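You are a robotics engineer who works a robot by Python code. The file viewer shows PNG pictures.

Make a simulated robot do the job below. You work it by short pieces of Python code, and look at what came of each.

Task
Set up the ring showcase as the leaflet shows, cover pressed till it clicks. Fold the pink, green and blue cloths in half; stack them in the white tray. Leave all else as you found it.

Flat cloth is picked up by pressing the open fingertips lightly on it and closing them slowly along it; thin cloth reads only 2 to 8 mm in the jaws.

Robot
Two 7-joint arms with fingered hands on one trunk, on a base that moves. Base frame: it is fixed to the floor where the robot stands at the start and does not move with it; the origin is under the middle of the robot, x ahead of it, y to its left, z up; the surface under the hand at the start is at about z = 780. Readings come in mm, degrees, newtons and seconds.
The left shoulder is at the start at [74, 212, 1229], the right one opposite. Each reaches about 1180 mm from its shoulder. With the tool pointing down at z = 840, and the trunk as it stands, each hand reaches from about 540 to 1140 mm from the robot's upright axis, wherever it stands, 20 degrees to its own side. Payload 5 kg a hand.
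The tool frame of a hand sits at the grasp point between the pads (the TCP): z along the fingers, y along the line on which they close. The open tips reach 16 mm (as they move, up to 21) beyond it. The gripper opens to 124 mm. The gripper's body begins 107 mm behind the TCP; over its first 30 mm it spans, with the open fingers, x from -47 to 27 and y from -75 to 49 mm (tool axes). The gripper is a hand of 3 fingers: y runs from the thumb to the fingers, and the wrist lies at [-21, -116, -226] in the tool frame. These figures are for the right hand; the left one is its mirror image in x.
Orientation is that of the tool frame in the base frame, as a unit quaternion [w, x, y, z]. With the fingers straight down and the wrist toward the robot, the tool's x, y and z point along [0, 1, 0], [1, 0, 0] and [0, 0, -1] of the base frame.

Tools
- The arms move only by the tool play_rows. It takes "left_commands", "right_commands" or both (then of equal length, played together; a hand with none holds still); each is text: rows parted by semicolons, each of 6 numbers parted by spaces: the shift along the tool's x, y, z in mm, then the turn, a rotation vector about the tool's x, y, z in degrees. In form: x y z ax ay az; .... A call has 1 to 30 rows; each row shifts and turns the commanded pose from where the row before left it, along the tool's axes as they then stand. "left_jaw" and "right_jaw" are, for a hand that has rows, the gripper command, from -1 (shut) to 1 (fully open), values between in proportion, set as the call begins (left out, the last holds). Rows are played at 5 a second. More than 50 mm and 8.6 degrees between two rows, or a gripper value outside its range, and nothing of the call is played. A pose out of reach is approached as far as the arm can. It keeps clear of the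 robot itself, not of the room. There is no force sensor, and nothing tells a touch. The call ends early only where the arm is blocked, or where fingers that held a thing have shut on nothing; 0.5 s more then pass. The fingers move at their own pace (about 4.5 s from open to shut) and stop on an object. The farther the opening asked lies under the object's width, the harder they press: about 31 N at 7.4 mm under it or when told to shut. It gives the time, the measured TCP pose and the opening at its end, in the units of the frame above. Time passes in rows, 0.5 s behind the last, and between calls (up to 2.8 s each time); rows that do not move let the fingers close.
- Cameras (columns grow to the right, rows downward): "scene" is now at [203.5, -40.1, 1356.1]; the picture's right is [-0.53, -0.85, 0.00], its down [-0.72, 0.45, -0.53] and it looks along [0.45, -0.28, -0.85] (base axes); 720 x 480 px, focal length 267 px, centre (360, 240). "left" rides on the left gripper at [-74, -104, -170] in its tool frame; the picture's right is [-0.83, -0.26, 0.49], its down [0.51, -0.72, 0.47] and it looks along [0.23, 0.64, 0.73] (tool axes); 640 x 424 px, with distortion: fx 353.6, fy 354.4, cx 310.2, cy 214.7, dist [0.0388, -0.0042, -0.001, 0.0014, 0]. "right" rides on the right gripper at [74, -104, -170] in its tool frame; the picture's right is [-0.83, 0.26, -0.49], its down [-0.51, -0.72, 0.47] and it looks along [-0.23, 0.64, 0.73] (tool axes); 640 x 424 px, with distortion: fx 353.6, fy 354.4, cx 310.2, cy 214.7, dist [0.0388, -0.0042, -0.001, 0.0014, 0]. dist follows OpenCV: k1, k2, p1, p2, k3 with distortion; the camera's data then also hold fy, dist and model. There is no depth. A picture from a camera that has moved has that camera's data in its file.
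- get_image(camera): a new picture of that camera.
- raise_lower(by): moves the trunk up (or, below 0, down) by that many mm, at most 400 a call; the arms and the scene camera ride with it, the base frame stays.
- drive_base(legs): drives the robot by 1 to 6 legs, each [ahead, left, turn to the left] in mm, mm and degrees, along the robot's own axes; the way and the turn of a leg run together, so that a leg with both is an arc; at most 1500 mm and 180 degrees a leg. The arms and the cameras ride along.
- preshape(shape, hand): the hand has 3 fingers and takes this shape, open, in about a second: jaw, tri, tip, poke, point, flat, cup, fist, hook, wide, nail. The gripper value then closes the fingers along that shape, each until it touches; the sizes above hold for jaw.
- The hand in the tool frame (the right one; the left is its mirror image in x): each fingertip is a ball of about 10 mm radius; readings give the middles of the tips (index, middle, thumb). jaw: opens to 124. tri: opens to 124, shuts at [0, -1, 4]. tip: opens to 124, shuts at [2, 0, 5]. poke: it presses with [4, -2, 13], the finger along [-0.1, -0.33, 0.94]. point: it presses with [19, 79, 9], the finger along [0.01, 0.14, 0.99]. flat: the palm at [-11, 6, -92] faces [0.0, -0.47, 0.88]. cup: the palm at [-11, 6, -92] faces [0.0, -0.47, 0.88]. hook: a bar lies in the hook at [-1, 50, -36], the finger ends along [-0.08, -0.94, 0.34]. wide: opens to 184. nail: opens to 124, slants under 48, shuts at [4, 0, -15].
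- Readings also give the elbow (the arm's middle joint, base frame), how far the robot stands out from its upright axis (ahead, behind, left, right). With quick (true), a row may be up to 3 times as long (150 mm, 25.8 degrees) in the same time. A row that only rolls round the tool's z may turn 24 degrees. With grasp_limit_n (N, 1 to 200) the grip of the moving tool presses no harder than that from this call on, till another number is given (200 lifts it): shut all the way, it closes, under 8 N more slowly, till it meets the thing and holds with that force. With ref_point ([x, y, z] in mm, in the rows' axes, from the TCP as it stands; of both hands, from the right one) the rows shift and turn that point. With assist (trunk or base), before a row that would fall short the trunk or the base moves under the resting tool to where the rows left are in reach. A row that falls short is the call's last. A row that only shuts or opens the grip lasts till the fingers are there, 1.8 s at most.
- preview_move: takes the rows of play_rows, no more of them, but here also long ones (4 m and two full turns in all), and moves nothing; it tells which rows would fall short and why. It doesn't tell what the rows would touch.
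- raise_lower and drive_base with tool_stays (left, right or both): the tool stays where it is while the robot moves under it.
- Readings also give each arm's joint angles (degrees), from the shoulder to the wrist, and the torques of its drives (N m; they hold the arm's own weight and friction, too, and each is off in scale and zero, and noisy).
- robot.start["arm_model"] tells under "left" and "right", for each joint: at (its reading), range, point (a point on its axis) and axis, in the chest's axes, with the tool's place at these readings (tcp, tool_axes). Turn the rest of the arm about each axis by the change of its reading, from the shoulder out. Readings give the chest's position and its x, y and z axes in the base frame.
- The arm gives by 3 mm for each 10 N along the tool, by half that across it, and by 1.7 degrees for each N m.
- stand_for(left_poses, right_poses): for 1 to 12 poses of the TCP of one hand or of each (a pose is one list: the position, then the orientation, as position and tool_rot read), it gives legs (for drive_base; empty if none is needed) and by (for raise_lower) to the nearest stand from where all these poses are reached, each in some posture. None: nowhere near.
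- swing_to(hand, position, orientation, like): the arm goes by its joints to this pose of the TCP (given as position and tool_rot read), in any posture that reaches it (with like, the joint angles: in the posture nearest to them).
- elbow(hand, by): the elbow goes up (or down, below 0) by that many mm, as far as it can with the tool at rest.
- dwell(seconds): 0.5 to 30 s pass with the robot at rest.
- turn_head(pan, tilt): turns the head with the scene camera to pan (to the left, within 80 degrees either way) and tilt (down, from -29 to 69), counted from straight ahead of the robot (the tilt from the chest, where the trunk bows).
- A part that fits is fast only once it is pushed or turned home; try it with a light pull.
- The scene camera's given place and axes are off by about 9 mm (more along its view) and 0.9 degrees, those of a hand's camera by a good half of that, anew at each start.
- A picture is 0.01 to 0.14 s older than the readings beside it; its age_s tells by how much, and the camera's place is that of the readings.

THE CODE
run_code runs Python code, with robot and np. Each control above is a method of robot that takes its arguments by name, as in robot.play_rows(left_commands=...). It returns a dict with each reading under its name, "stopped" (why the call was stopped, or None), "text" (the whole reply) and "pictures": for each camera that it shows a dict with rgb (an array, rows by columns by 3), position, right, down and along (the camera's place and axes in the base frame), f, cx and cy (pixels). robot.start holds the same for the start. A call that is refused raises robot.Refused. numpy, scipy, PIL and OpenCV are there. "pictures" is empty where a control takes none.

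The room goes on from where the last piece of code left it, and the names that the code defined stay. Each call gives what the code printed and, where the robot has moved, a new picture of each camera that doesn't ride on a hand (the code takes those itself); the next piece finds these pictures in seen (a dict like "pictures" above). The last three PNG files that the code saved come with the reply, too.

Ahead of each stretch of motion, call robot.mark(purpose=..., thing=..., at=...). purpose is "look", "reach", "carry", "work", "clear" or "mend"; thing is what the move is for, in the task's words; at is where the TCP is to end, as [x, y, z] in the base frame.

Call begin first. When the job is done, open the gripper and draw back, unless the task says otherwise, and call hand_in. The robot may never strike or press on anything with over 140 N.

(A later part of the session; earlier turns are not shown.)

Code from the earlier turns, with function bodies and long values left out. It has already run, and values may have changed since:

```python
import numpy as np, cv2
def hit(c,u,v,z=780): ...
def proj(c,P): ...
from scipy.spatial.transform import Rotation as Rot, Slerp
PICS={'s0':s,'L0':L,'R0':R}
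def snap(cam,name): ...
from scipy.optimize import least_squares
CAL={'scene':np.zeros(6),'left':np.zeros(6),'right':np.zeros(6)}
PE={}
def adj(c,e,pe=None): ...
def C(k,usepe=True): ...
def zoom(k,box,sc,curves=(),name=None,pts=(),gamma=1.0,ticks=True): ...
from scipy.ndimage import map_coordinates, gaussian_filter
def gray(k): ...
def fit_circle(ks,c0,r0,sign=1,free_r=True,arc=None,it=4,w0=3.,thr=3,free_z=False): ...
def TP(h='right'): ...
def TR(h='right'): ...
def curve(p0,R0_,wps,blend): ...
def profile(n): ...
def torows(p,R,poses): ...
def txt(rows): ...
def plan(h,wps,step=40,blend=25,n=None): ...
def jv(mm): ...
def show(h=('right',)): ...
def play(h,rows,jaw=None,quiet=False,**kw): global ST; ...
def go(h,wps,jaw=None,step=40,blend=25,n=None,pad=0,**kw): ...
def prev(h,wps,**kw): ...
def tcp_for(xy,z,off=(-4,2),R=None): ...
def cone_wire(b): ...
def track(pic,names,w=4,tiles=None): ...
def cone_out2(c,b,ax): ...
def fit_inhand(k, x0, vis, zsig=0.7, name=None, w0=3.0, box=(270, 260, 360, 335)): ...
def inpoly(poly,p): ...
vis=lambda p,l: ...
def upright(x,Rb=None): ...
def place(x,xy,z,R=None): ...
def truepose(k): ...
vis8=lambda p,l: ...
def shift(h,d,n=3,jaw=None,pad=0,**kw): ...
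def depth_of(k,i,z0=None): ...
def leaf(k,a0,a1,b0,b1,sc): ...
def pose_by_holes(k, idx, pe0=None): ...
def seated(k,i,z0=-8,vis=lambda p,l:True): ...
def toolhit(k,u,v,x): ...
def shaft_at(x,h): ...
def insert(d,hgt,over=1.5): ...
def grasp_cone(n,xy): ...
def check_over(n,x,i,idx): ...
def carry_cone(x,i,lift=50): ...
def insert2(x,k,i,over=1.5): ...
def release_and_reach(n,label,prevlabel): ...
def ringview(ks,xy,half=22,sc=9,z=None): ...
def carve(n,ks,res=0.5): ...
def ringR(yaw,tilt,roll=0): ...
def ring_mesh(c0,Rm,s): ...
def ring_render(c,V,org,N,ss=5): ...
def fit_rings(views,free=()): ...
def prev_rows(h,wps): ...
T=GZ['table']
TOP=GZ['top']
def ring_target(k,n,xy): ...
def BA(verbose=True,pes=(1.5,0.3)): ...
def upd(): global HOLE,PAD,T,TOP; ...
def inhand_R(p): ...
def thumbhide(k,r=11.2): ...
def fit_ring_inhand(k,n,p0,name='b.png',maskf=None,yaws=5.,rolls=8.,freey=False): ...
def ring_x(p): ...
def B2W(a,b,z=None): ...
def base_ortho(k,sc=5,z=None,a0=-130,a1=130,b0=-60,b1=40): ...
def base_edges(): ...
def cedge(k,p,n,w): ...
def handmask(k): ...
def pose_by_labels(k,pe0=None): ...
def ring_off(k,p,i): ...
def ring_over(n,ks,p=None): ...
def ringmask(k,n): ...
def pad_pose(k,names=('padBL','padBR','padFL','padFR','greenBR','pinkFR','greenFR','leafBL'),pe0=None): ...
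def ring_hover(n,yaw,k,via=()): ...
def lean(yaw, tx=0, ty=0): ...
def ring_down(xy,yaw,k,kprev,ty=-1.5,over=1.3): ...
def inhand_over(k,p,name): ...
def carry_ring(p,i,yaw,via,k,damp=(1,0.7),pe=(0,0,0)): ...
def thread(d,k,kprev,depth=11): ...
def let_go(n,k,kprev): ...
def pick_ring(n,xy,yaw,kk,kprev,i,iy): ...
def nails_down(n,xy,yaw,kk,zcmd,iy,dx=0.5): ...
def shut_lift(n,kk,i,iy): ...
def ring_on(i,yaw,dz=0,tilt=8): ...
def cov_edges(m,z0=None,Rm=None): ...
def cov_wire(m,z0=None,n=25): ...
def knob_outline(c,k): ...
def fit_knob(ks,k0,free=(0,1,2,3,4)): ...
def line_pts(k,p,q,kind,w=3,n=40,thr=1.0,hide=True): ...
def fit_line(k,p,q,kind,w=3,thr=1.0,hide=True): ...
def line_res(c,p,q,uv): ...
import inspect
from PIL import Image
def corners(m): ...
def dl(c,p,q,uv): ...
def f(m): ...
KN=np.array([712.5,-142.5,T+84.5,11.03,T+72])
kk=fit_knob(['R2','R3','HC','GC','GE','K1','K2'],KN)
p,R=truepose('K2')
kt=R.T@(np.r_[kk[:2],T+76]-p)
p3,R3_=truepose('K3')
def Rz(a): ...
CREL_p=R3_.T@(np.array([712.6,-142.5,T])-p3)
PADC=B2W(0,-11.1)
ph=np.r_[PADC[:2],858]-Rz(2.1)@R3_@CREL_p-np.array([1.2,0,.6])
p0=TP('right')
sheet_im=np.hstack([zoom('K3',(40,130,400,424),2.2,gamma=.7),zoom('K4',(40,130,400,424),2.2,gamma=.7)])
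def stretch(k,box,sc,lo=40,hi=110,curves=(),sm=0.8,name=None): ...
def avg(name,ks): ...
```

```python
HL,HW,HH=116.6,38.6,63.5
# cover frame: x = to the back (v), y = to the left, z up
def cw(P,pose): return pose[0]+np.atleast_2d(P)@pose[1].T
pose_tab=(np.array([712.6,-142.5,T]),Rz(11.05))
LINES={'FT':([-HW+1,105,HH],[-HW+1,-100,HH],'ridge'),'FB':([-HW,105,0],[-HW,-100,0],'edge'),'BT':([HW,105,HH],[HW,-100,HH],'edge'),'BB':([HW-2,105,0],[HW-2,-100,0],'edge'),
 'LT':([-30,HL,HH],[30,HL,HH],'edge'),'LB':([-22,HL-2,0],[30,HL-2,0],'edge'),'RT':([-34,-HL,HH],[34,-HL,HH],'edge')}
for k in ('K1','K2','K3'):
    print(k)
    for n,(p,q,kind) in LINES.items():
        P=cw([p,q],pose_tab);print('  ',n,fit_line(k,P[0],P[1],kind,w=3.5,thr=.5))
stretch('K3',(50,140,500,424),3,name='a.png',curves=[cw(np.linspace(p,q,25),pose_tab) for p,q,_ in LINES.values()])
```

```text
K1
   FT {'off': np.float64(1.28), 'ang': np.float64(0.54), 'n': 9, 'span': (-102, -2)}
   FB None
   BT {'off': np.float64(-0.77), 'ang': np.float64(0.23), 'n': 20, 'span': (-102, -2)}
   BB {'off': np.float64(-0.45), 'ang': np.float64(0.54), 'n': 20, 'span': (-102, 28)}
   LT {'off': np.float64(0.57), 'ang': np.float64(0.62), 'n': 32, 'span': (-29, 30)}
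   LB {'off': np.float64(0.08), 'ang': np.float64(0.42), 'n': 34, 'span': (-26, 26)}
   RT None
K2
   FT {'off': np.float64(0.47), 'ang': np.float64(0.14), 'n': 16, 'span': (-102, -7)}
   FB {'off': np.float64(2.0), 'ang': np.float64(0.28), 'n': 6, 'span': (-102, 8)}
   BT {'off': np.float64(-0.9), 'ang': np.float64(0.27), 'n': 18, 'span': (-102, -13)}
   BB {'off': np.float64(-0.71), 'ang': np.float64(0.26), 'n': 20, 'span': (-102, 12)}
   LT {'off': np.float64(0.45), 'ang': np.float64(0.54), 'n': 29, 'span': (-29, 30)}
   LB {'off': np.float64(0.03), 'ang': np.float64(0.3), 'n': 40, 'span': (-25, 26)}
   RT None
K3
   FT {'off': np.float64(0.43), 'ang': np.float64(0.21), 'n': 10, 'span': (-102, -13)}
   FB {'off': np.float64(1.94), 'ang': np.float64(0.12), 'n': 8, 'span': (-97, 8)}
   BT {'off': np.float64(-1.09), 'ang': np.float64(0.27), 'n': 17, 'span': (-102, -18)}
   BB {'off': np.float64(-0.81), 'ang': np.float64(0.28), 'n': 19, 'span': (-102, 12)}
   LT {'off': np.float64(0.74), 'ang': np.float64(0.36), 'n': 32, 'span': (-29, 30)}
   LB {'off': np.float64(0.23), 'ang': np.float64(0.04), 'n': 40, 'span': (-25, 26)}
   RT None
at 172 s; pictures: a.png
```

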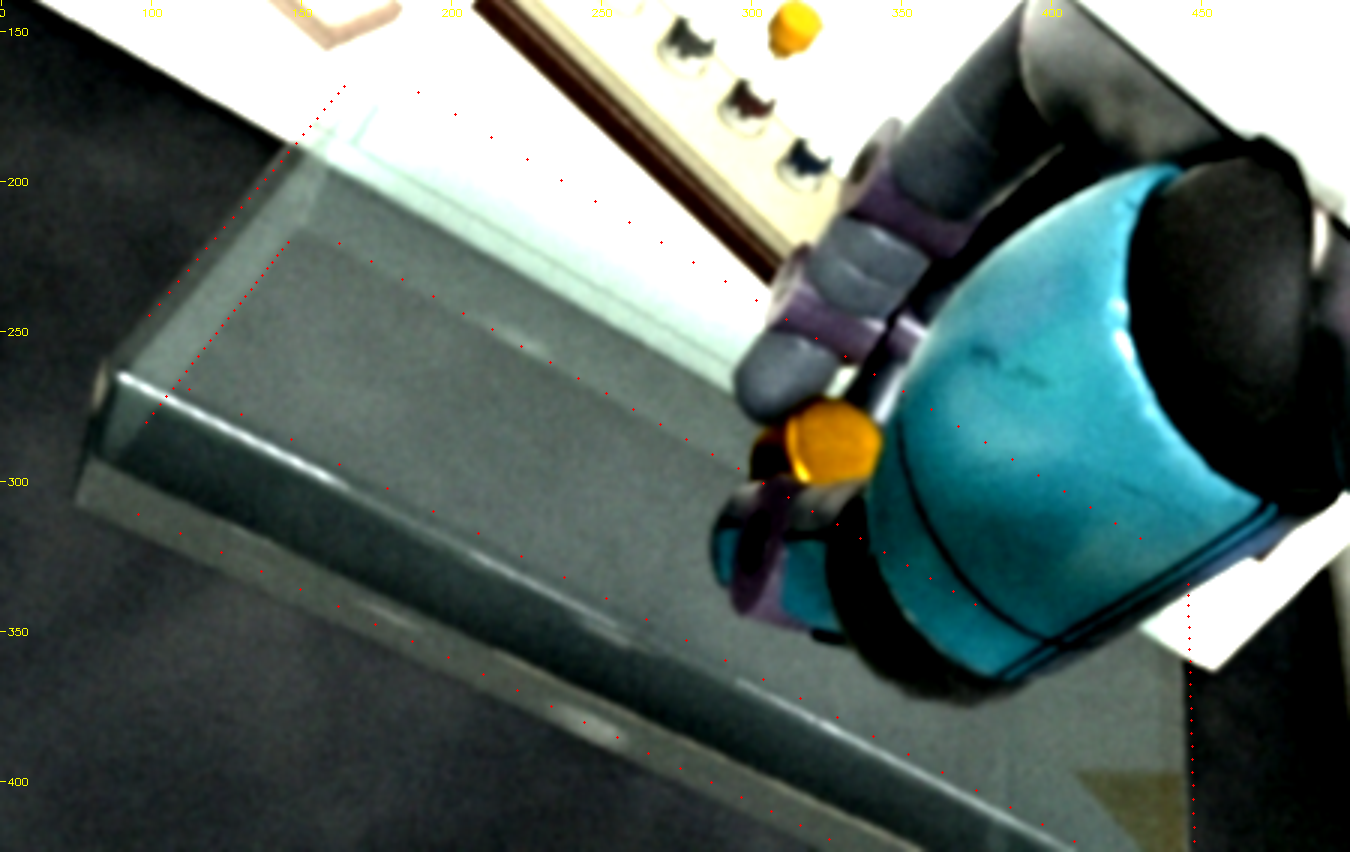

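```python
def prof(k,P0,P1,w=10,n=60):
    c=C(k);g=gray(k);P=np.linspace(P0,P1,n);uv=proj(c,P);t=proj(c,P+(P1-P0)*1e-3)-uv;nn=np.stack([t[:,1],-t[:,0]],1);nn/=np.linalg.norm(nn,axis=1)[:,None]
    s_=np.arange(-w,w+.01,.25);ok=(uv[:,1]<423-w)&(uv[:,0]>w)
    return s_,np.mean([map_coordinates(g,[p[1]+s_*q[1],p[0]+s_*q[0]],order=1) for p,q in zip(uv[ok],nn[ok])],0)
def rect(k,pose,z,sc=5,lo=40,hi=110,xr=(-70,70),yr=(-135,135)):
    xs=np.arange(xr[1],xr[0],-1/sc);ys=np.arange(yr[1],yr[0],-1/sc);Y,X=np.meshgrid(ys,xs)
    uv=proj(C(k),cw(np.stack([X.ravel(),Y.ravel(),np.full(X.size,z)],1),pose)).reshape(X.shape+(2,)).astype(np.float32)
    im=cv2.remap(gaussian_filter(np.asarray(PICS[k]['rgb']).astype(np.float32),(.6,.6,0)),uv[...,0],uv[...,1],cv2.INTER_CUBIC)
    im=np.ascontiguousarray(np.clip((im-lo)/(hi-lo)*255,0,255).astype(np.uint8))
    for x in range(-(-xr[0]//10)*10,xr[1],10):
        r=int((xr[1]-x)*sc);cv2.line(im,(0,r),(12,r),(255,255,0),1);cv2.putText(im,str(x),(14,r+4),0,0.4,(255,255,0),1)
        for y in range(-(-yr[0]//10)*10,yr[1],10): cv2.circle(im,(int((yr[1]-y)*sc),r),1,(255,60,0),-1)
    for y in range(-(-yr[0]//20)*20,yr[1],20): cv2.putText(im,str(y),(int((yr[1]-y)*sc)-12,12),0,0.4,(255,255,0),1)
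    return im
Image.fromarray(rect('K2',pose_tab,0,hi=130)).save('a.png');Image.fromarray(rect('K2',pose_tab,63.5,hi=170)).save('b.png');Image.fromarray(rect('K1',pose_tab,63.5,hi=170)).save('c.png')
```

```text
at 172 s; pictures: a.png, b.png, c.png
```

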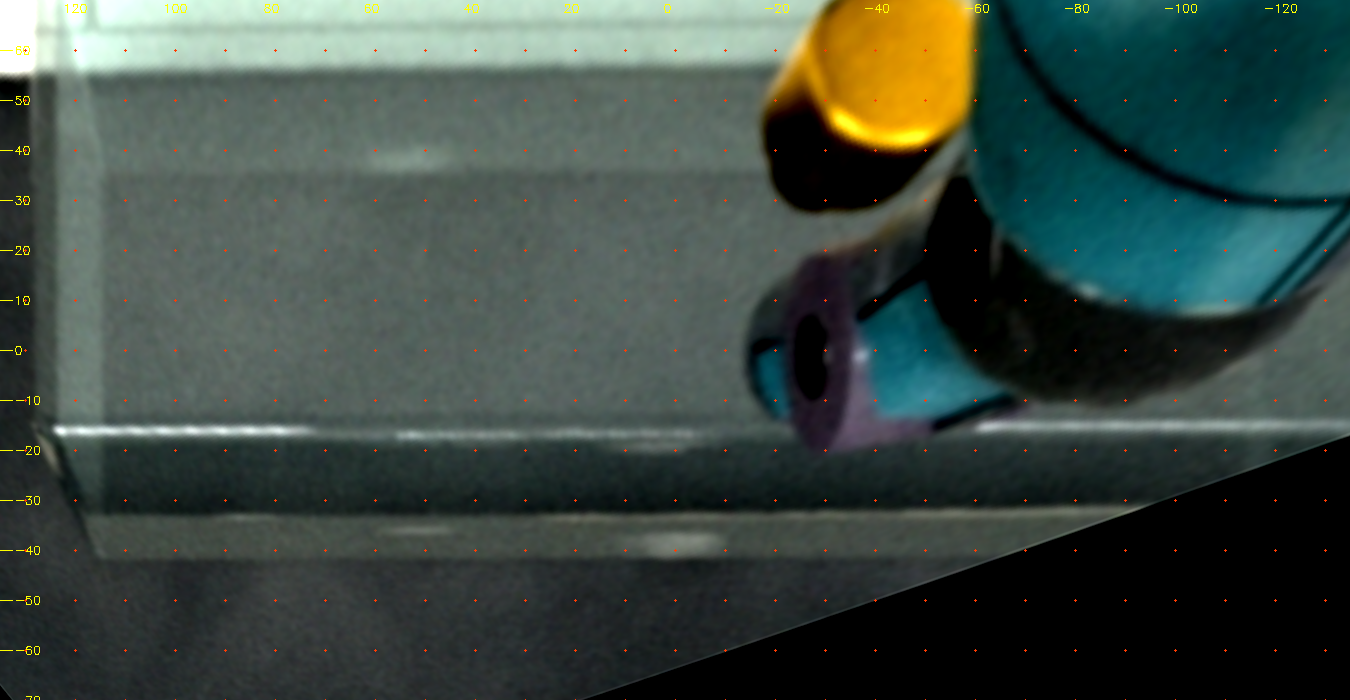

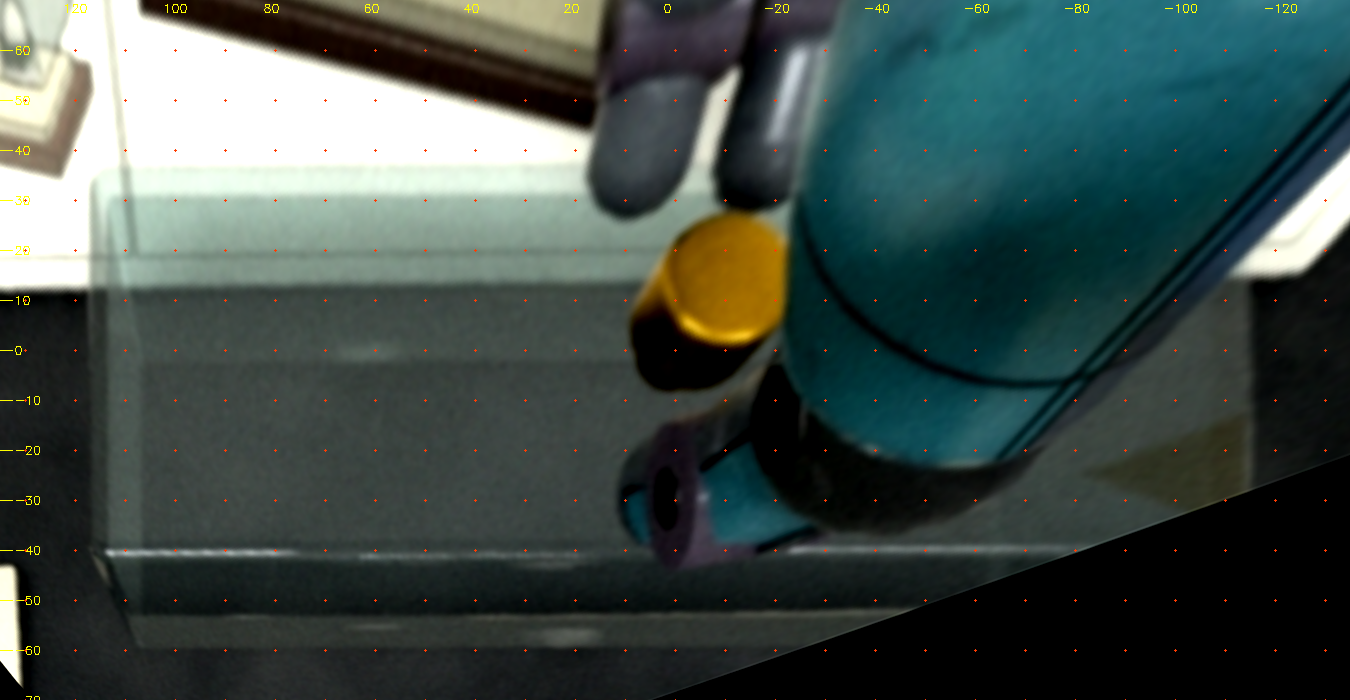

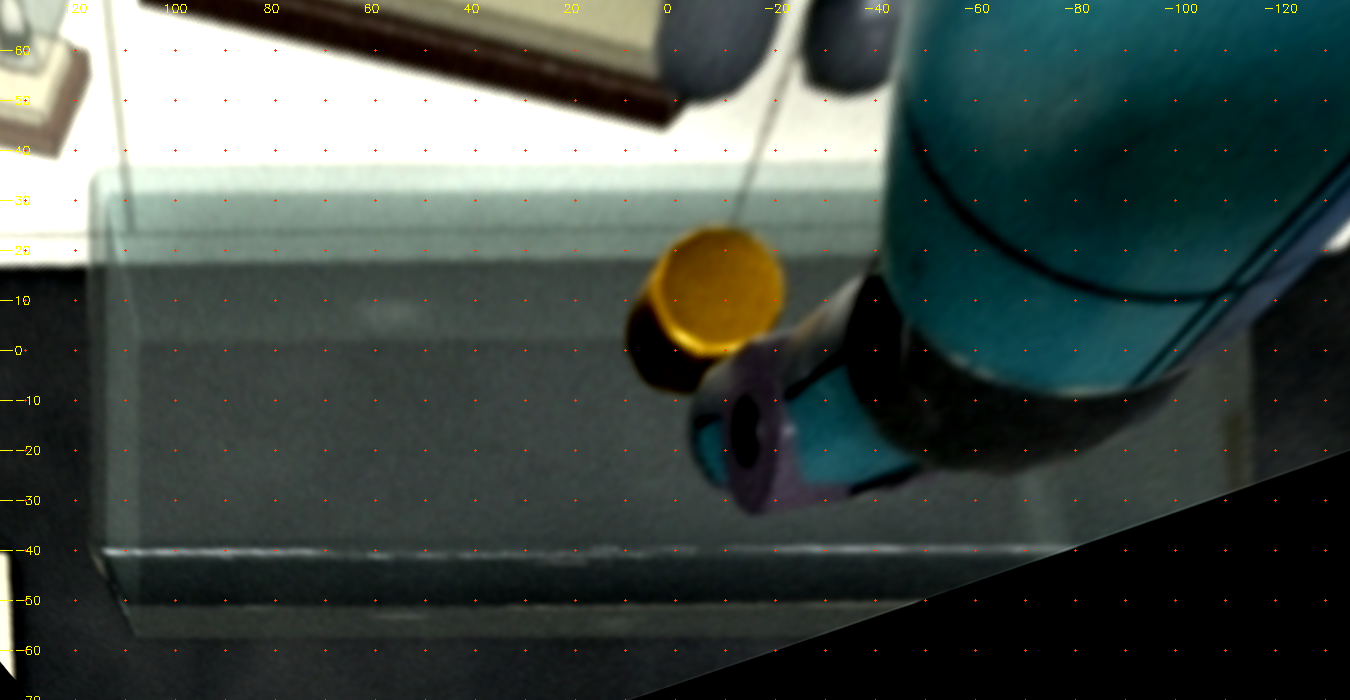

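```python
pose_tab=(np.array([712.6,-142.5,T])+Rz(11.05)@[-1.2,-.2,0],Rz(11.3))
HL,HW,HH=117.6,40,61.7
L0={'FT':([-HW+.5,108,HH],[-HW+.5,-70,HH],'ridge'),'FB':([-HW,108,0],[-HW,-55,0],'edge'),'BT':([HW-1,105,HH],[HW-1,25,HH],'edge'),'BB':([HW-3,105,0],[HW-3,-12,0],'edge'),
 'LT':([-30,HL,HH],[30,HL,HH],'edge'),'LB':([-10,HL-3,0],[30,HL-3,0],'edge'),'RT':([-27,-HL,HH],[8,-HL,HH],'edge')}
for k in ('K2','K3'):
    print(k)
    for n,(p,q,kind) in L0.items():
        P=cw([p,q],pose_tab);print('  ',n,fit_line(k,P[0],P[1],kind,w=2.5,thr=.4,hide=False))
```

```text
K2
   FT {'off': np.float64(0.52), 'ang': np.float64(0.0), 'n': 14, 'span': (-57, 38)}
   FB {'off': np.float64(-0.2), 'ang': np.float64(-0.07), 'n': 39, 'span': (-81, 77)}
   BT {'off': np.float64(1.36), 'ang': np.float64(0.05), 'n': 40, 'span': (-40, 40)}
   BB {'off': np.float64(0.11), 'ang': np.float64(0.01), 'n': 32, 'span': (-58, 58)}
   LT {'off': np.float64(-0.06), 'ang': np.float64(0.31), 'n': 29, 'span': (-30, 30)}
   LB {'off': np.float64(0.2), 'ang': np.float64(0.05), 'n': 40, 'span': (-19, 20)}
   RT {'off': np.float64(0.4), 'ang': np.float64(1.27), 'n': 33, 'span': (-13, 17)}
K3
   FT {'off': np.float64(0.45), 'ang': np.float64(-0.4), 'n': 12, 'span': (-57, 80)}
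   FB {'off': np.float64(-0.17), 'ang': np.float64(-0.05), 'n': 39, 'span': (-81, 77)}
   BT {'off': np.float64(1.18), 'ang': np.float64(0.04), 'n': 40, 'span': (-40, 40)}
   BB {'off': np.float64(-0.01), 'ang': np.float64(0.1), 'n': 32, 'span': (-58, 58)}
   LT {'off': np.float64(0.23), 'ang': np.float64(0.13), 'n': 31, 'span': (-29, 30)}
   LB {'off': np.float64(0.38), 'ang': np.float64(-0.19), 'n': 40, 'span': (-19, 20)}
   RT {'off': np.float64(1.14), 'ang': np.float64(1.49), 'n': 34, 'span': (-12, 16)}
at 172 s; pictures: none, as the robot has not moved
```

```python
LN={}
for n,(p,q,kind) in L0.items():
    p=np.array(p,float);q=np.array(q,float);P=cw([p,q],pose_tab);rs=[fit_line(k,P[0],P[1],kind,w=2.5,thr=.4,hide=False) for k in('K2','K3')]
    off=np.mean([r['off'] for r in rs]);ang=np.mean([r['ang'] for r in rs]) if n!='FT' else 0
    e=(q-p)/np.linalg.norm(q-p);nn=np.array([-e[1],e[0],0]);h=np.linalg.norm(q-p)/2*np.radians(ang)
    LN[n]=(p+nn*(off-h),q+nn*(off+h),kind)
KNC=pose_tab[1].T@(np.array([712.6,-142.5,T+78])-pose_tab[0])
def mv(pose,x):   # small motion about the knob, in the cover's axes
    Q=Rot.from_rotvec(np.radians(x[3:])).as_matrix();R=pose[1]@Q
    return (pose[0]+pose[1]@(KNC+x[:3])-R@KNC,R)
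def fit_cover(k,pose0,ws=(7,4,2,1.5),skip=(),sig=(.7,.7,.7,5,5,5),verbose=True):
    x=np.zeros(6);c=C(k)
    for w in ws:
        ps=mv(pose0,x);ob={}
        for n,(p,q,kind) in LN.items():
            if n in skip: continue
            P=cw([p,q],ps);uv=line_pts(k,P[0],P[1],kind,w,thr=.4,hide=False)
            if len(uv)>5: ob[n]=uv
        def f(x,parts=False):
            ps=mv(pose0,x);r={n:line_res(c,*cw([LN[n][0],LN[n][1]],ps),uv)/(1. if n=='FT' else .4) for n,uv in ob.items()}
            return r if parts else np.concatenate(list(r.values())+[x/np.array(sig)*3])
        x=least_squares(f,x,loss='cauchy',f_scale=max(1,w/2)).x
    if verbose: print(k,np.round(x,2),{n:(len(r),int((np.abs(r)<1.5).sum()),round(float(np.median(r)),1)) for n,r in f(x,True).items()})
    return mv(pose0,x)
def rel(k,pose): p,R=truepose(k);return (R.T@(pose[0]-p),R.T@pose[1])
def absol(k,r): p,R=truepose(k);return (p+R@r[0],R@r[1])
def desc(pose): e=Rot.from_matrix(pose[1]).as_euler('ZYX',degrees=True);return 'centre %s yaw %.2f pitch(back down +) %.2f roll(left up +) %.2f'%(np.round(pose[0],2).tolist(),*e)
P3=fit_cover('K3',pose_tab,ws=(2,1.5));print(desc(P3))
P4=fit_cover('K4',absol('K4',rel('K3',P3)));print(desc(P4))
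stretch('K4',(50,140,500,424),3,name='a.png',hi=140,curves=[cw(np.linspace(p,q,25),P4) for p,q,_ in LN.values()])
```

```text
K3 [ 0.5  0.2 -0.3 -0.1  0.2 -0. ] {'FT': (40, 40, -0.8), 'FB': (39, 39, 0.2), 'BT': (40, 40, 0.1), 'BB': (40, 39, -0.3), 'LT': (40, 33, 0.1), 'LB': (40, 40, 0.1), 'RT': (35, 35, 0.0)}
centre [711.54, -142.74, 778.6] yaw 11.29 pitch(back down +) 0.24 roll(left up +) -0.06
K4 [ 0.   0.7 -0.4  0.9  1.1 -0.8] {'FT': (39, 39, -0.7), 'FB': (39, 39, 0.1), 'BT': (24, 13, 0.6), 'BB': (40, 40, -0.1), 'LT': (34, 31, -0.1), 'LB': (40, 40, -0.0), 'RT': (34, 34, -0.2)}
centre [687.88, -153.04, 840.4] yaw 10.62 pitch(back down +) 1.35 roll(left up +) 0.83
at 172 s; pictures: a.png
```

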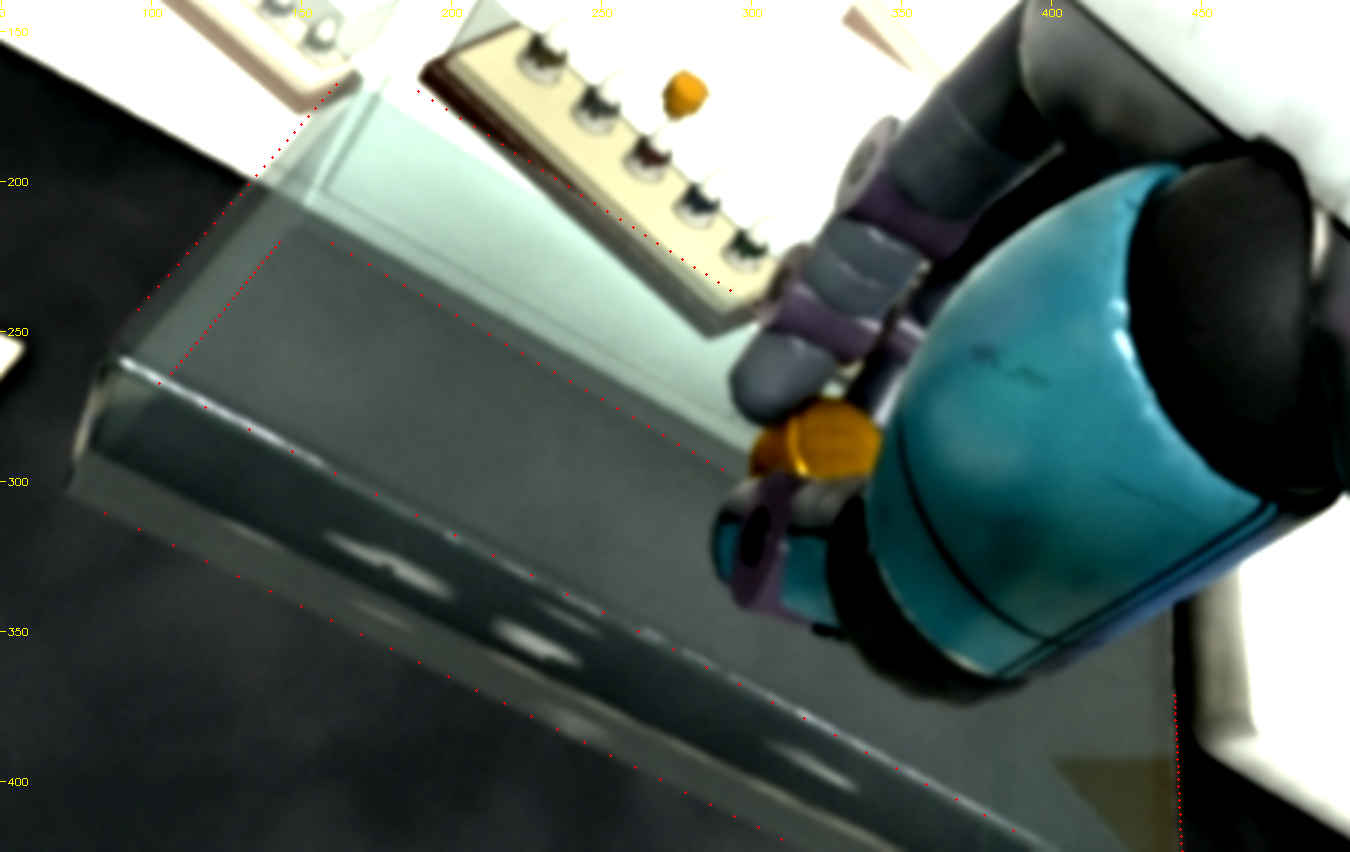

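```python
def tcp_for(r,pose,pe):
    # told TCP pose that puts a held thing (relative pose r) at 'pose', given the posture error pe
    Rt=pose[1]@r[1].T;pt=pose[0]-Rt@r[0];Q=Rot.from_rotvec(np.radians(pe[3:])).as_matrix()
    return pt-pe[:3],Q.T@Rt
r4=rel('K4',P4);peB=np.array([1.0,0,.4,.2,-.25,-.28])
def cpose(z,d=(0,0),yaw=13.15): return (np.r_[PADC[:2]+d,z],Rz(yaw))
ph,Rh=tcp_for(r4,cpose(858),peB)
p0=TP('right');print(ph)
mid1=p0+(ph-p0)*.3;mid1[2]=ph[2]+14;mid2=p0+(ph-p0)*.88;mid2[2]=ph[2]+14
wps=[(mid1,Rh),(mid2,Rh),(ph,Rh)]
prev('right',wps,step=30)
go('right',wps,step=30,blend=25)
for j in range(3): snap('right','K5_%d'%j)
avg('K5',['K5_0','K5_1','K5_2'])
print(pose_by_labels('K5',peB))
P5=fit_cover('K5',absol('K5',r4));print(desc(P5))
def padwire(): return [np.linspace(B2W(a0,b0),B2W(a1,b1),25) for a0,b0,a1,b1 in[(-114.3,25.5,114.3,25.5),(-114.3,-47.7,114.3,-47.7),(-114.3,25.5,-114.3,-47.7),(114.3,25.5,114.3,-47.7)]]
stretch('K5',(50,140,500,424),3,name='a.png',lo=20,hi=220,curves=[cw(np.linspace(p,q,25),P5) for p,q,_ in LN.values()])
```

```text
[ 490.6 -358.2  937.4]
every row is in reach
right fingertips at the last pose, as now bent (base frame): [[503.0, -346.0, 934.0], [511.0, -370.0, 935.0], [474.0, -361.0, 934.0]]
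right t 174.8 p [ 490.1 -357.9  938. ] yaw 14.1 z-axis [0.07, -0.04, -0.997] gap 12.3 [[9.5, 14.3, 5.2], [-16.0, 17.2, 5.6], [0.8, -17.3, 3.3]] q [130.4, 92.5, -112.2, 130.0, 52.3, -53.6, 46.6] tau [18.17, -7.63, 20.81, 1.43, -0.95, 1.07, 0.38] stopped None
([-0.52, 1.99, -1.08, -0.52, -0.0, -0.27], 88, 0.18)
K5 [ 0.1 -0.8  0.2 -0.  -0.   0.3] {'FT': (38, 38, -0.6), 'FB': (36, 30, -0.1), 'BT': (40, 40, 0.2), 'BB': (40, 37, 0.0), 'LT': (40, 40, 0.2), 'LB': (40, 38, -0.2), 'RT': (34, 34, 0.1)}
centre [490.6, -360.95, 857.36] yaw 13.67 pitch(back down +) 0.68 roll(left up +) -0.47
at 175 s; pictures: scene, a.png
```

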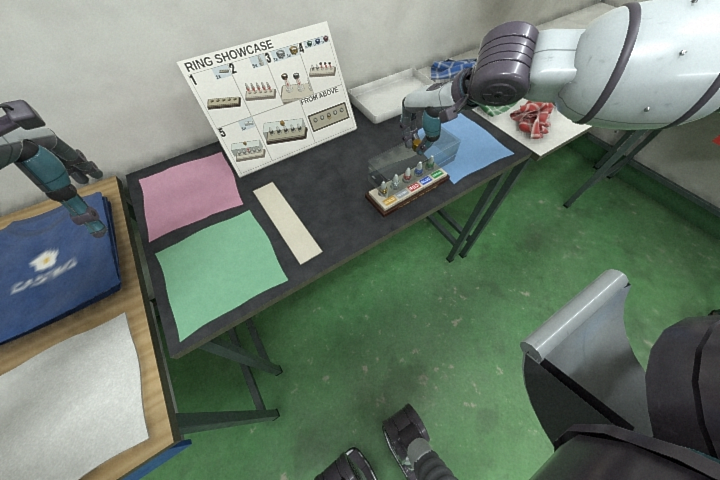

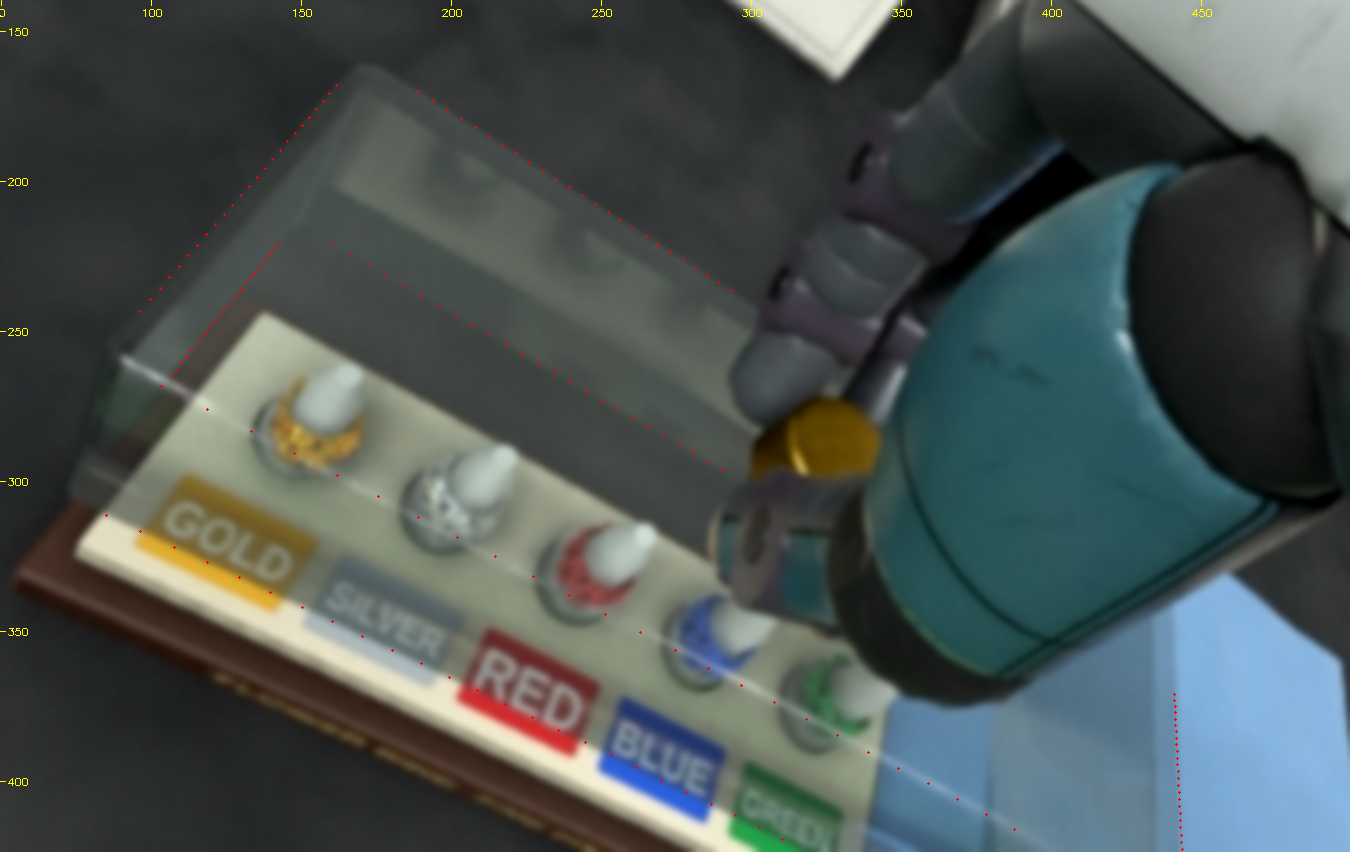

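```python
PADL={'back':(B2W(-110,25.5),B2W(-20,25.5)),'left':(B2W(-114.3,-44),B2W(-114.3,22)),'right':(B2W(114.3,-30),B2W(114.3,-2))}
for n,(p,q) in PADL.items(): print(n,fit_line('K5',p,q,'edge',w=3,thr=2,hide=False))
p,q=B2W(-110,-47.7,TOP-9.35),B2W(40,-47.7,TOP-9.35);print('front foot',fit_line('K5',p,q,'edge',w=3,thr=2,hide=False))
pb=(np.r_[PADC[:2],TOP],Rz(13.15))
Image.fromarray(rect('K5',pb,0,lo=20,hi=240)).save('a.png')
```

```text
back {'off': np.float64(-0.65), 'ang': np.float64(0.18), 'n': 38, 'span': (-44, 44)}
left {'off': np.float64(-0.34), 'ang': np.float64(-0.18), 'n': 40, 'span': (-33, 32)}
right {'off': np.float64(0.65), 'ang': np.float64(0.12), 'n': 32, 'span': (-8, 13)}
front foot {'off': np.float64(0.42), 'ang': np.float64(-0.05), 'n': 40, 'span': (-75, 75)}
at 175 s; pictures: a.png
```

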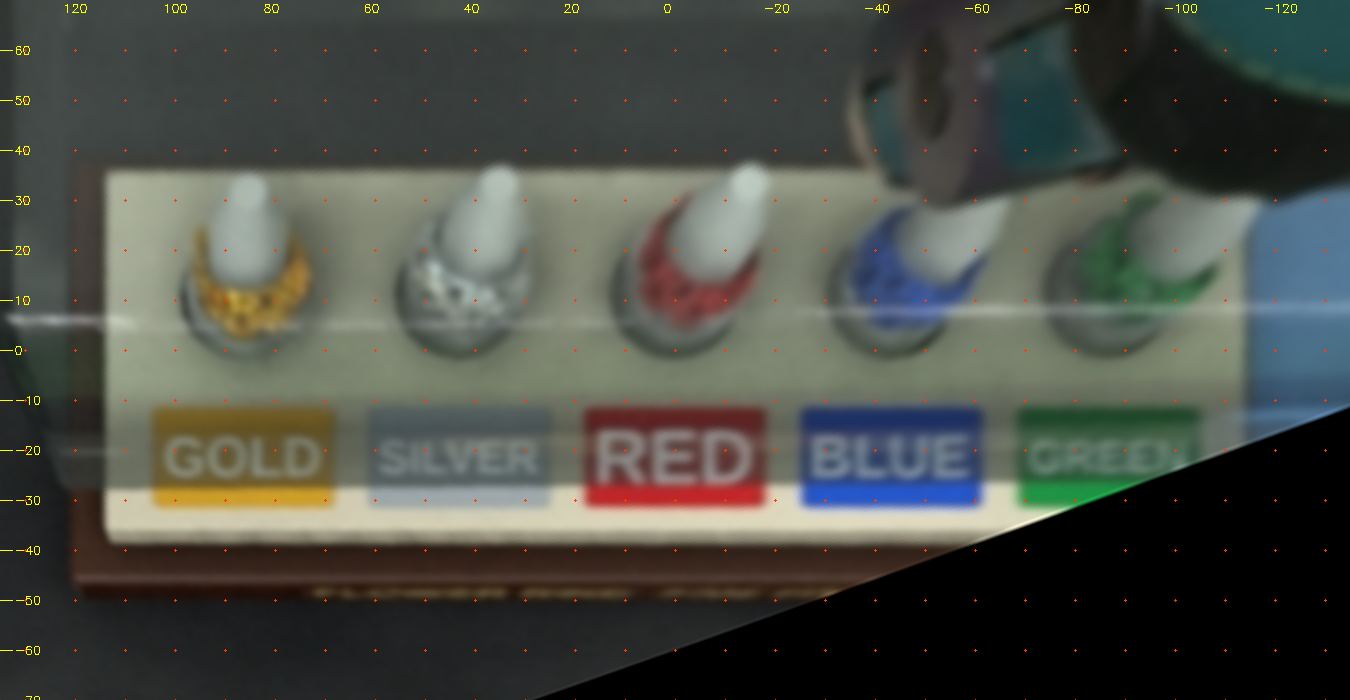

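```python
r5=rel('K5',P5)
pa,Ra=tcp_for(r5,cpose(846),PE['K5']);pb_,Rb=tcp_for(r5,cpose(TOP+4),PE['K5'])
go('right',[(pa,Ra),(pb_,Rb)],step=15,blend=6)
for j in range(3): snap('right','K6_%d'%j)
avg('K6',['K6_0','K6_1','K6_2'])
print(pose_by_labels('K6',PE['K5']))
P6=fit_cover('K6',absol('K6',r5),ws=(2,1.5));print(desc(P6));print('rigid:',desc(absol('K6',r5)))
stretch('K6',(50,140,500,424),3,name='a.png',lo=20,hi=220,curves=[cw(np.linspace(p,q,25),P6) for p,q,_ in LN.values()])
Image.fromarray(rect('K6',pb,2,lo=20,hi=220)).save('b.png')
```

```text
right t 176.2 p [ 492.9 -359.9  889.7] yaw 13.5 z-axis [0.081, -0.036, -0.996] gap 12.3 [[9.5, 14.3, 5.2], [-16.0, 17.2, 5.6], [0.8, -17.3, 3.3]] q [125.6, 91.2, -114.7, 128.4, 44.5, -48.5, 52.3] tau [18.29, -5.09, 20.52, 2.21, -1.11, 1.12, 0.43] stopped None
([-3.87, -0.36, -0.18, 0.41, -2.04, -0.38], 75, 0.44)
K6 [-0.2 -0.   0.1  0.2  0.1  0.1] {'FT': (38, 38, -0.8), 'FB': (38, 38, -0.0), 'BT': (40, 40, 0.5), 'BB': (29, 25, -0.4), 'LT': (40, 40, 0.8), 'LB': (40, 40, -0.5), 'RT': (34, 34, 0.3)}
centre [493.28, -363.57, 810.12] yaw 13.10 pitch(back down +) -2.06 roll(left up +) 0.24
rigid: centre [493.71, -363.68, 810.01] yaw 13.01 pitch(back down +) -2.20 roll(left up +) 0.07
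at 176 s; pictures: scene, a.png, b.png
```

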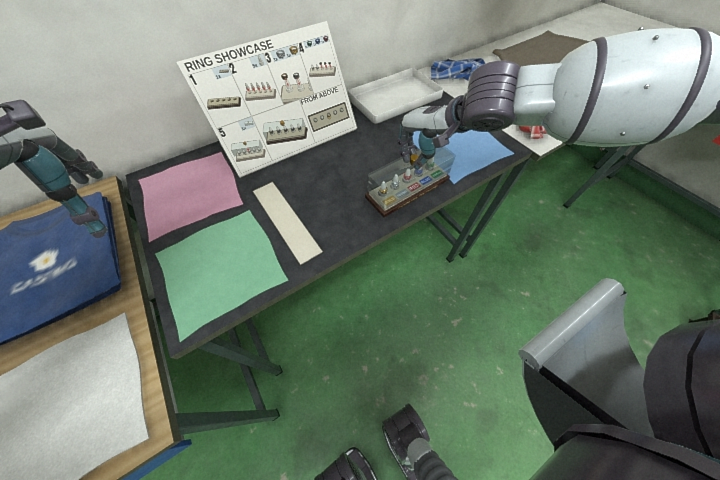

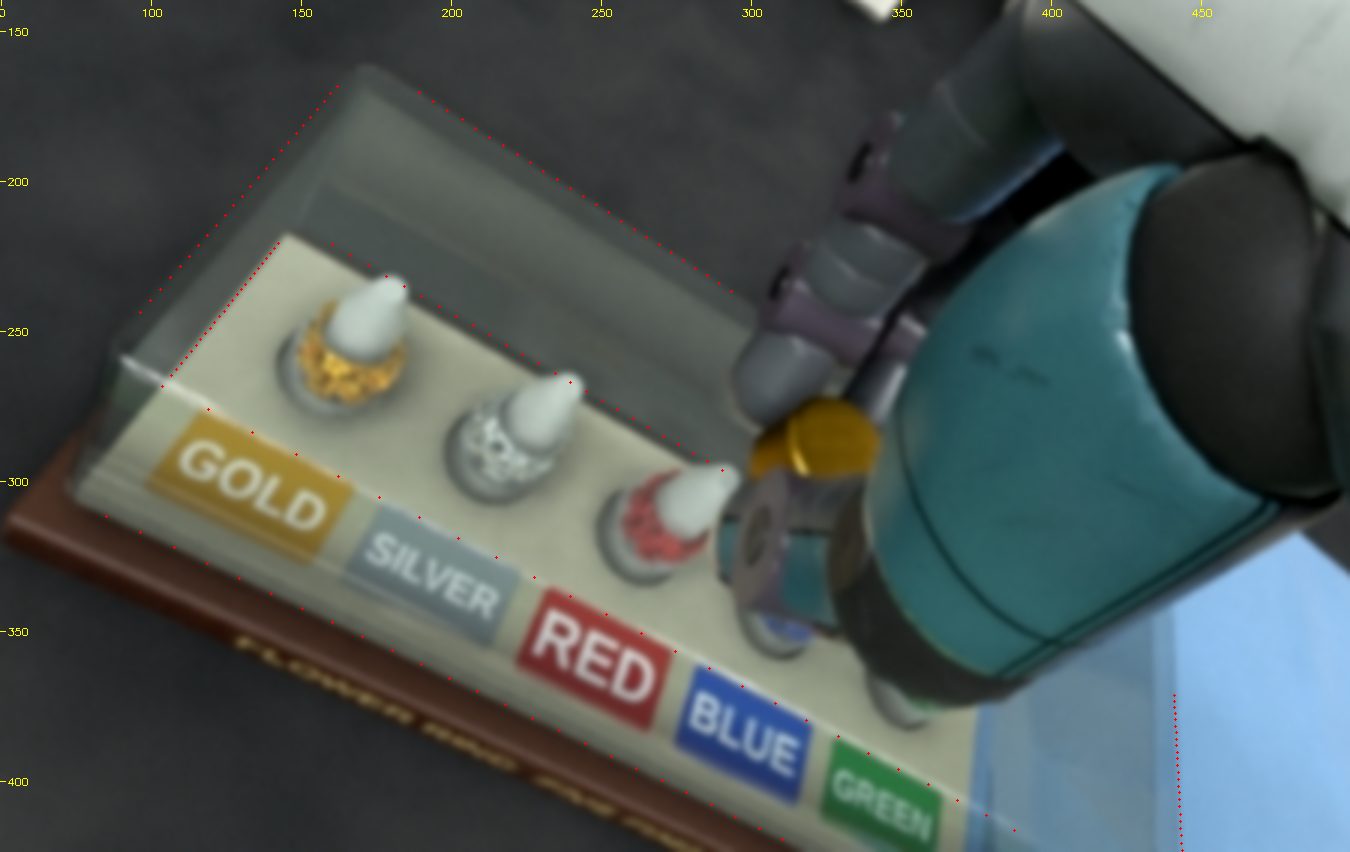

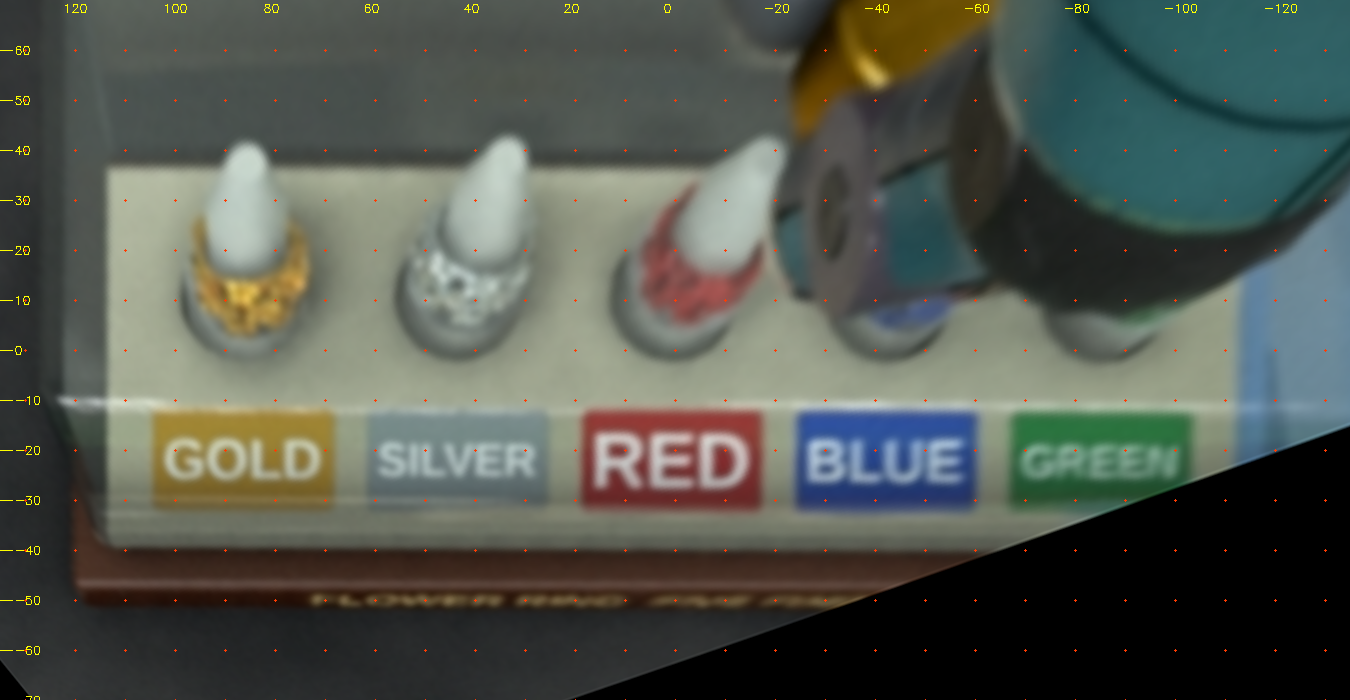

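```python
def rectg(k,pose,z,xr,yr,sc=5):
    xs=np.arange(xr[1],xr[0],-1/sc);ys=np.arange(yr[1],yr[0],-1/sc);Y,X=np.meshgrid(ys,xs)
    uv=proj(C(k),cw(np.stack([X.ravel(),Y.ravel(),np.full(X.size,z)],1),pose)).reshape(X.shape+(2,)).astype(np.float32)
    g=cv2.remap(gray(k).astype(np.float32),uv[...,0],uv[...,1],cv2.INTER_CUBIC);return g
def match(k0,k1,xr,yr,z=0,m=3,sc=5,hp=True):
    a=rectg(k0,pb,z,xr,yr);b=rectg(k1,pb,z,(xr[0]-m,xr[1]+m),(yr[0]-m,yr[1]+m))
    if hp:
        a=a-gaussian_filter(a,(0,15));b=b-gaussian_filter(b,(0,15))
    r=cv2.matchTemplate(b,a,cv2.TM_CCOEFF_NORMED);i,j=np.unravel_index(r.argmax(),r.shape)
    if min(i,j)<1 or i>=r.shape[0]-1 or j>=r.shape[1]-1: return None
    di=.5*(r[i-1,j]-r[i+1,j])/(r[i-1,j]-2*r[i,j]+r[i+1,j]);dj=.5*(r[i,j-1]-r[i,j+1])/(r[i,j-1]-2*r[i,j]+r[i,j+1])
    return np.array([m-(i+di)/sc,m-(j+dj)/sc]),float(r.max())
def reg(k,pe0,ref='K5'):
    PE[k]=pe0.copy()
    for it in range(2):
        ob=[]
        for y in (86,43,0,-43,-80):
            r=match(ref,k,(-26,-15.5),(y-14,y+14) if y>-70 else (y-10,y+8))
            if r and r[1]>.6: ob.append((cw([-21,y,0],pb)[0],proj(C(k),cw([-21+r[0][0],y+r[0][1],0],pb))[0]))
        ls=[]
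        for n,(p,q) in {'back':(B2W(-110,24.85),B2W(-50,24.95)),'left':(B2W(-113.9,-20),B2W(-113.95,22)),'right':(B2W(113.65,-25),B2W(113.65,-2))}.items():
            uv=line_pts(k,p,q,'edge',2.5,n=12,thr=2,hide=False);ls.append((p,q,uv))
        def f(e):
            c=adj(PICS[k],CAL['right'],e)
            return np.concatenate([(proj(c,P)[0]-uv)/.15 for P,uv in ob]+[line_res(c,p,q,uv)/.6 for p,q,uv in ls if len(uv)]+[(e-pe0)/np.array([2,2,2,.15,.15,.15])])
        so=least_squares(f,PE[k],loss='soft_l1');PE[k]=so.x
    print(k,np.round(so.x,2).tolist(),len(ob),np.round(so.fun[:2*len(ob)]*.15,2).tolist(),[round(float(np.median(line_res(C(k),p,q,uv))),2) for p,q,uv in ls if len(uv)])
reg('K6',PE['K5'])
P6=fit_cover('K6',absol('K6',r5),ws=(2,1.5),skip=('BB','LB','FB'));print(desc(P6));print('rigid:',desc(absol('K6',r5)),PADC)
Image.fromarray(rect('K6',pb,0,lo=20,hi=220,sc=9,xr=(-55,50),yr=(0,135))).save('b.png')
```

```text
K6 [-0.93, 0.76, -1.01, -0.3, 0.01, -0.27] 5 [0.14, 0.06, 0.07, 0.01, -0.03, 0.01, -0.03, -0.05, -0.0, 0.06] [0.02, 0.21, 0.05]
K6 [ 0.3  0.1 -0.3 -0.1  0.3 -0.1] {'FT': (40, 40, -0.4), 'BT': (40, 40, 0.0), 'LT': (40, 40, 0.1), 'RT': (34, 34, -0.1)}
centre [493.67, -363.67, 808.8] yaw 13.04 pitch(back down +) 0.28 roll(left up +) -0.28
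rigid: centre [493.81, -363.55, 809.11] yaw 13.12 pitch(back down +) -0.03 roll(left up +) -0.16 [ 493.1 -361.6  804.8]
at 176 s; pictures: b.png
```

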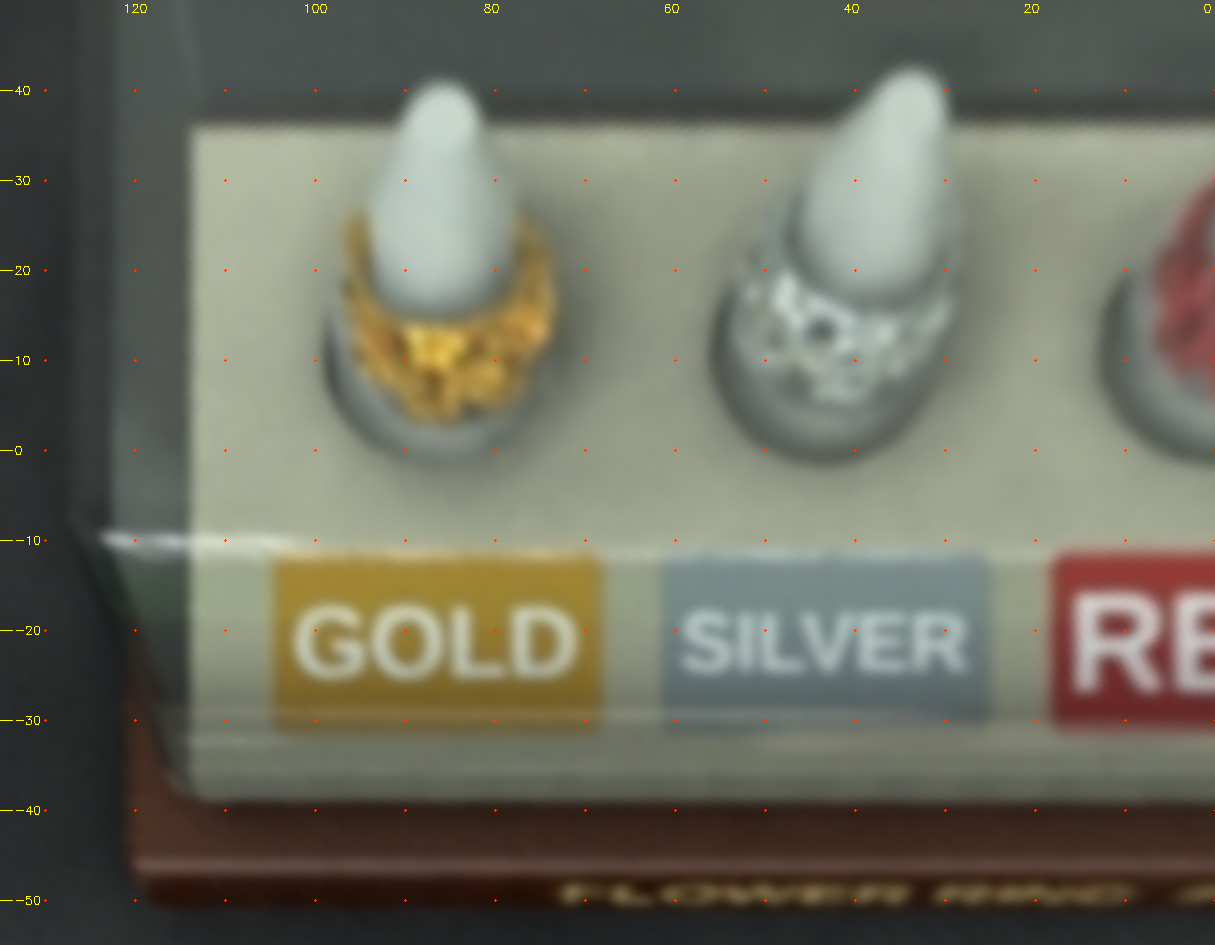

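```python
shift('right',[-.6,2.0,-2.5],n=2)
def look(k,kprev):
    for j in range(3): snap('right',k+'_%d'%j)
    avg(k,[k+'_%d'%j for j in range(3)]);reg(k,PE[kprev])
    P=fit_cover(k,absol(k,r5),ws=(3,2,1.5),skip=('BB','LB','FB'));print(desc(P));print('rigid:',desc(absol(k,r5)))
    print('offset in base axes (back,left,up):',np.round(Rz(13.15).T@(P[0]-pb[0]),2),np.round(Rz(13.15).T@(absol(k,r5)[0]-pb[0]),2));return P
P7=look('K7','K6')
Image.fromarray(rect('K7',pb,0,lo=20,hi=220,sc=9,xr=(-55,50),yr=(0,135))).save('b.png')
```

```text
right t 176.8 p [ 492.9 -357.4  886.4] yaw 13.7 z-axis [0.081, -0.036, -0.996] gap 12.3 [[9.5, 14.3, 5.2], [-16.0, 17.2, 5.6], [0.8, -17.3, 3.3]] q [125.2, 90.9, -114.8, 128.4, 43.8, -48.4, 53.0] tau [18.38, -4.62, 20.66, 2.22, -1.16, 1.05, 0.43] stopped None
K7 [-1.05, 0.88, -1.0, -0.31, -0.01, -0.28] 5 [0.0, 0.04, 0.01, -0.03, -0.04, -0.0, -0.01, -0.02, 0.03, 0.03] [0.08, -0.0, -0.02]
K7 [ 0.7  0.2 -0.8 -0.3  0.7 -0.5] {'FT': (23, 23, -0.2), 'BT': (40, 40, 0.0), 'LT': (40, 40, -0.0), 'RT': (34, 34, -0.0)}
centre [493.56, -361.26, 805.07] yaw 12.80 pitch(back down +) 0.64 roll(left up +) -0.53
rigid: centre [493.72, -360.93, 805.82] yaw 13.27 pitch(back down +) -0.05 roll(left up +) -0.18
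offset in base axes (back,left,up): [0.5 0.3 0.3] [0.7 0.6 1. ]
at 177 s; pictures: scene, b.png
```

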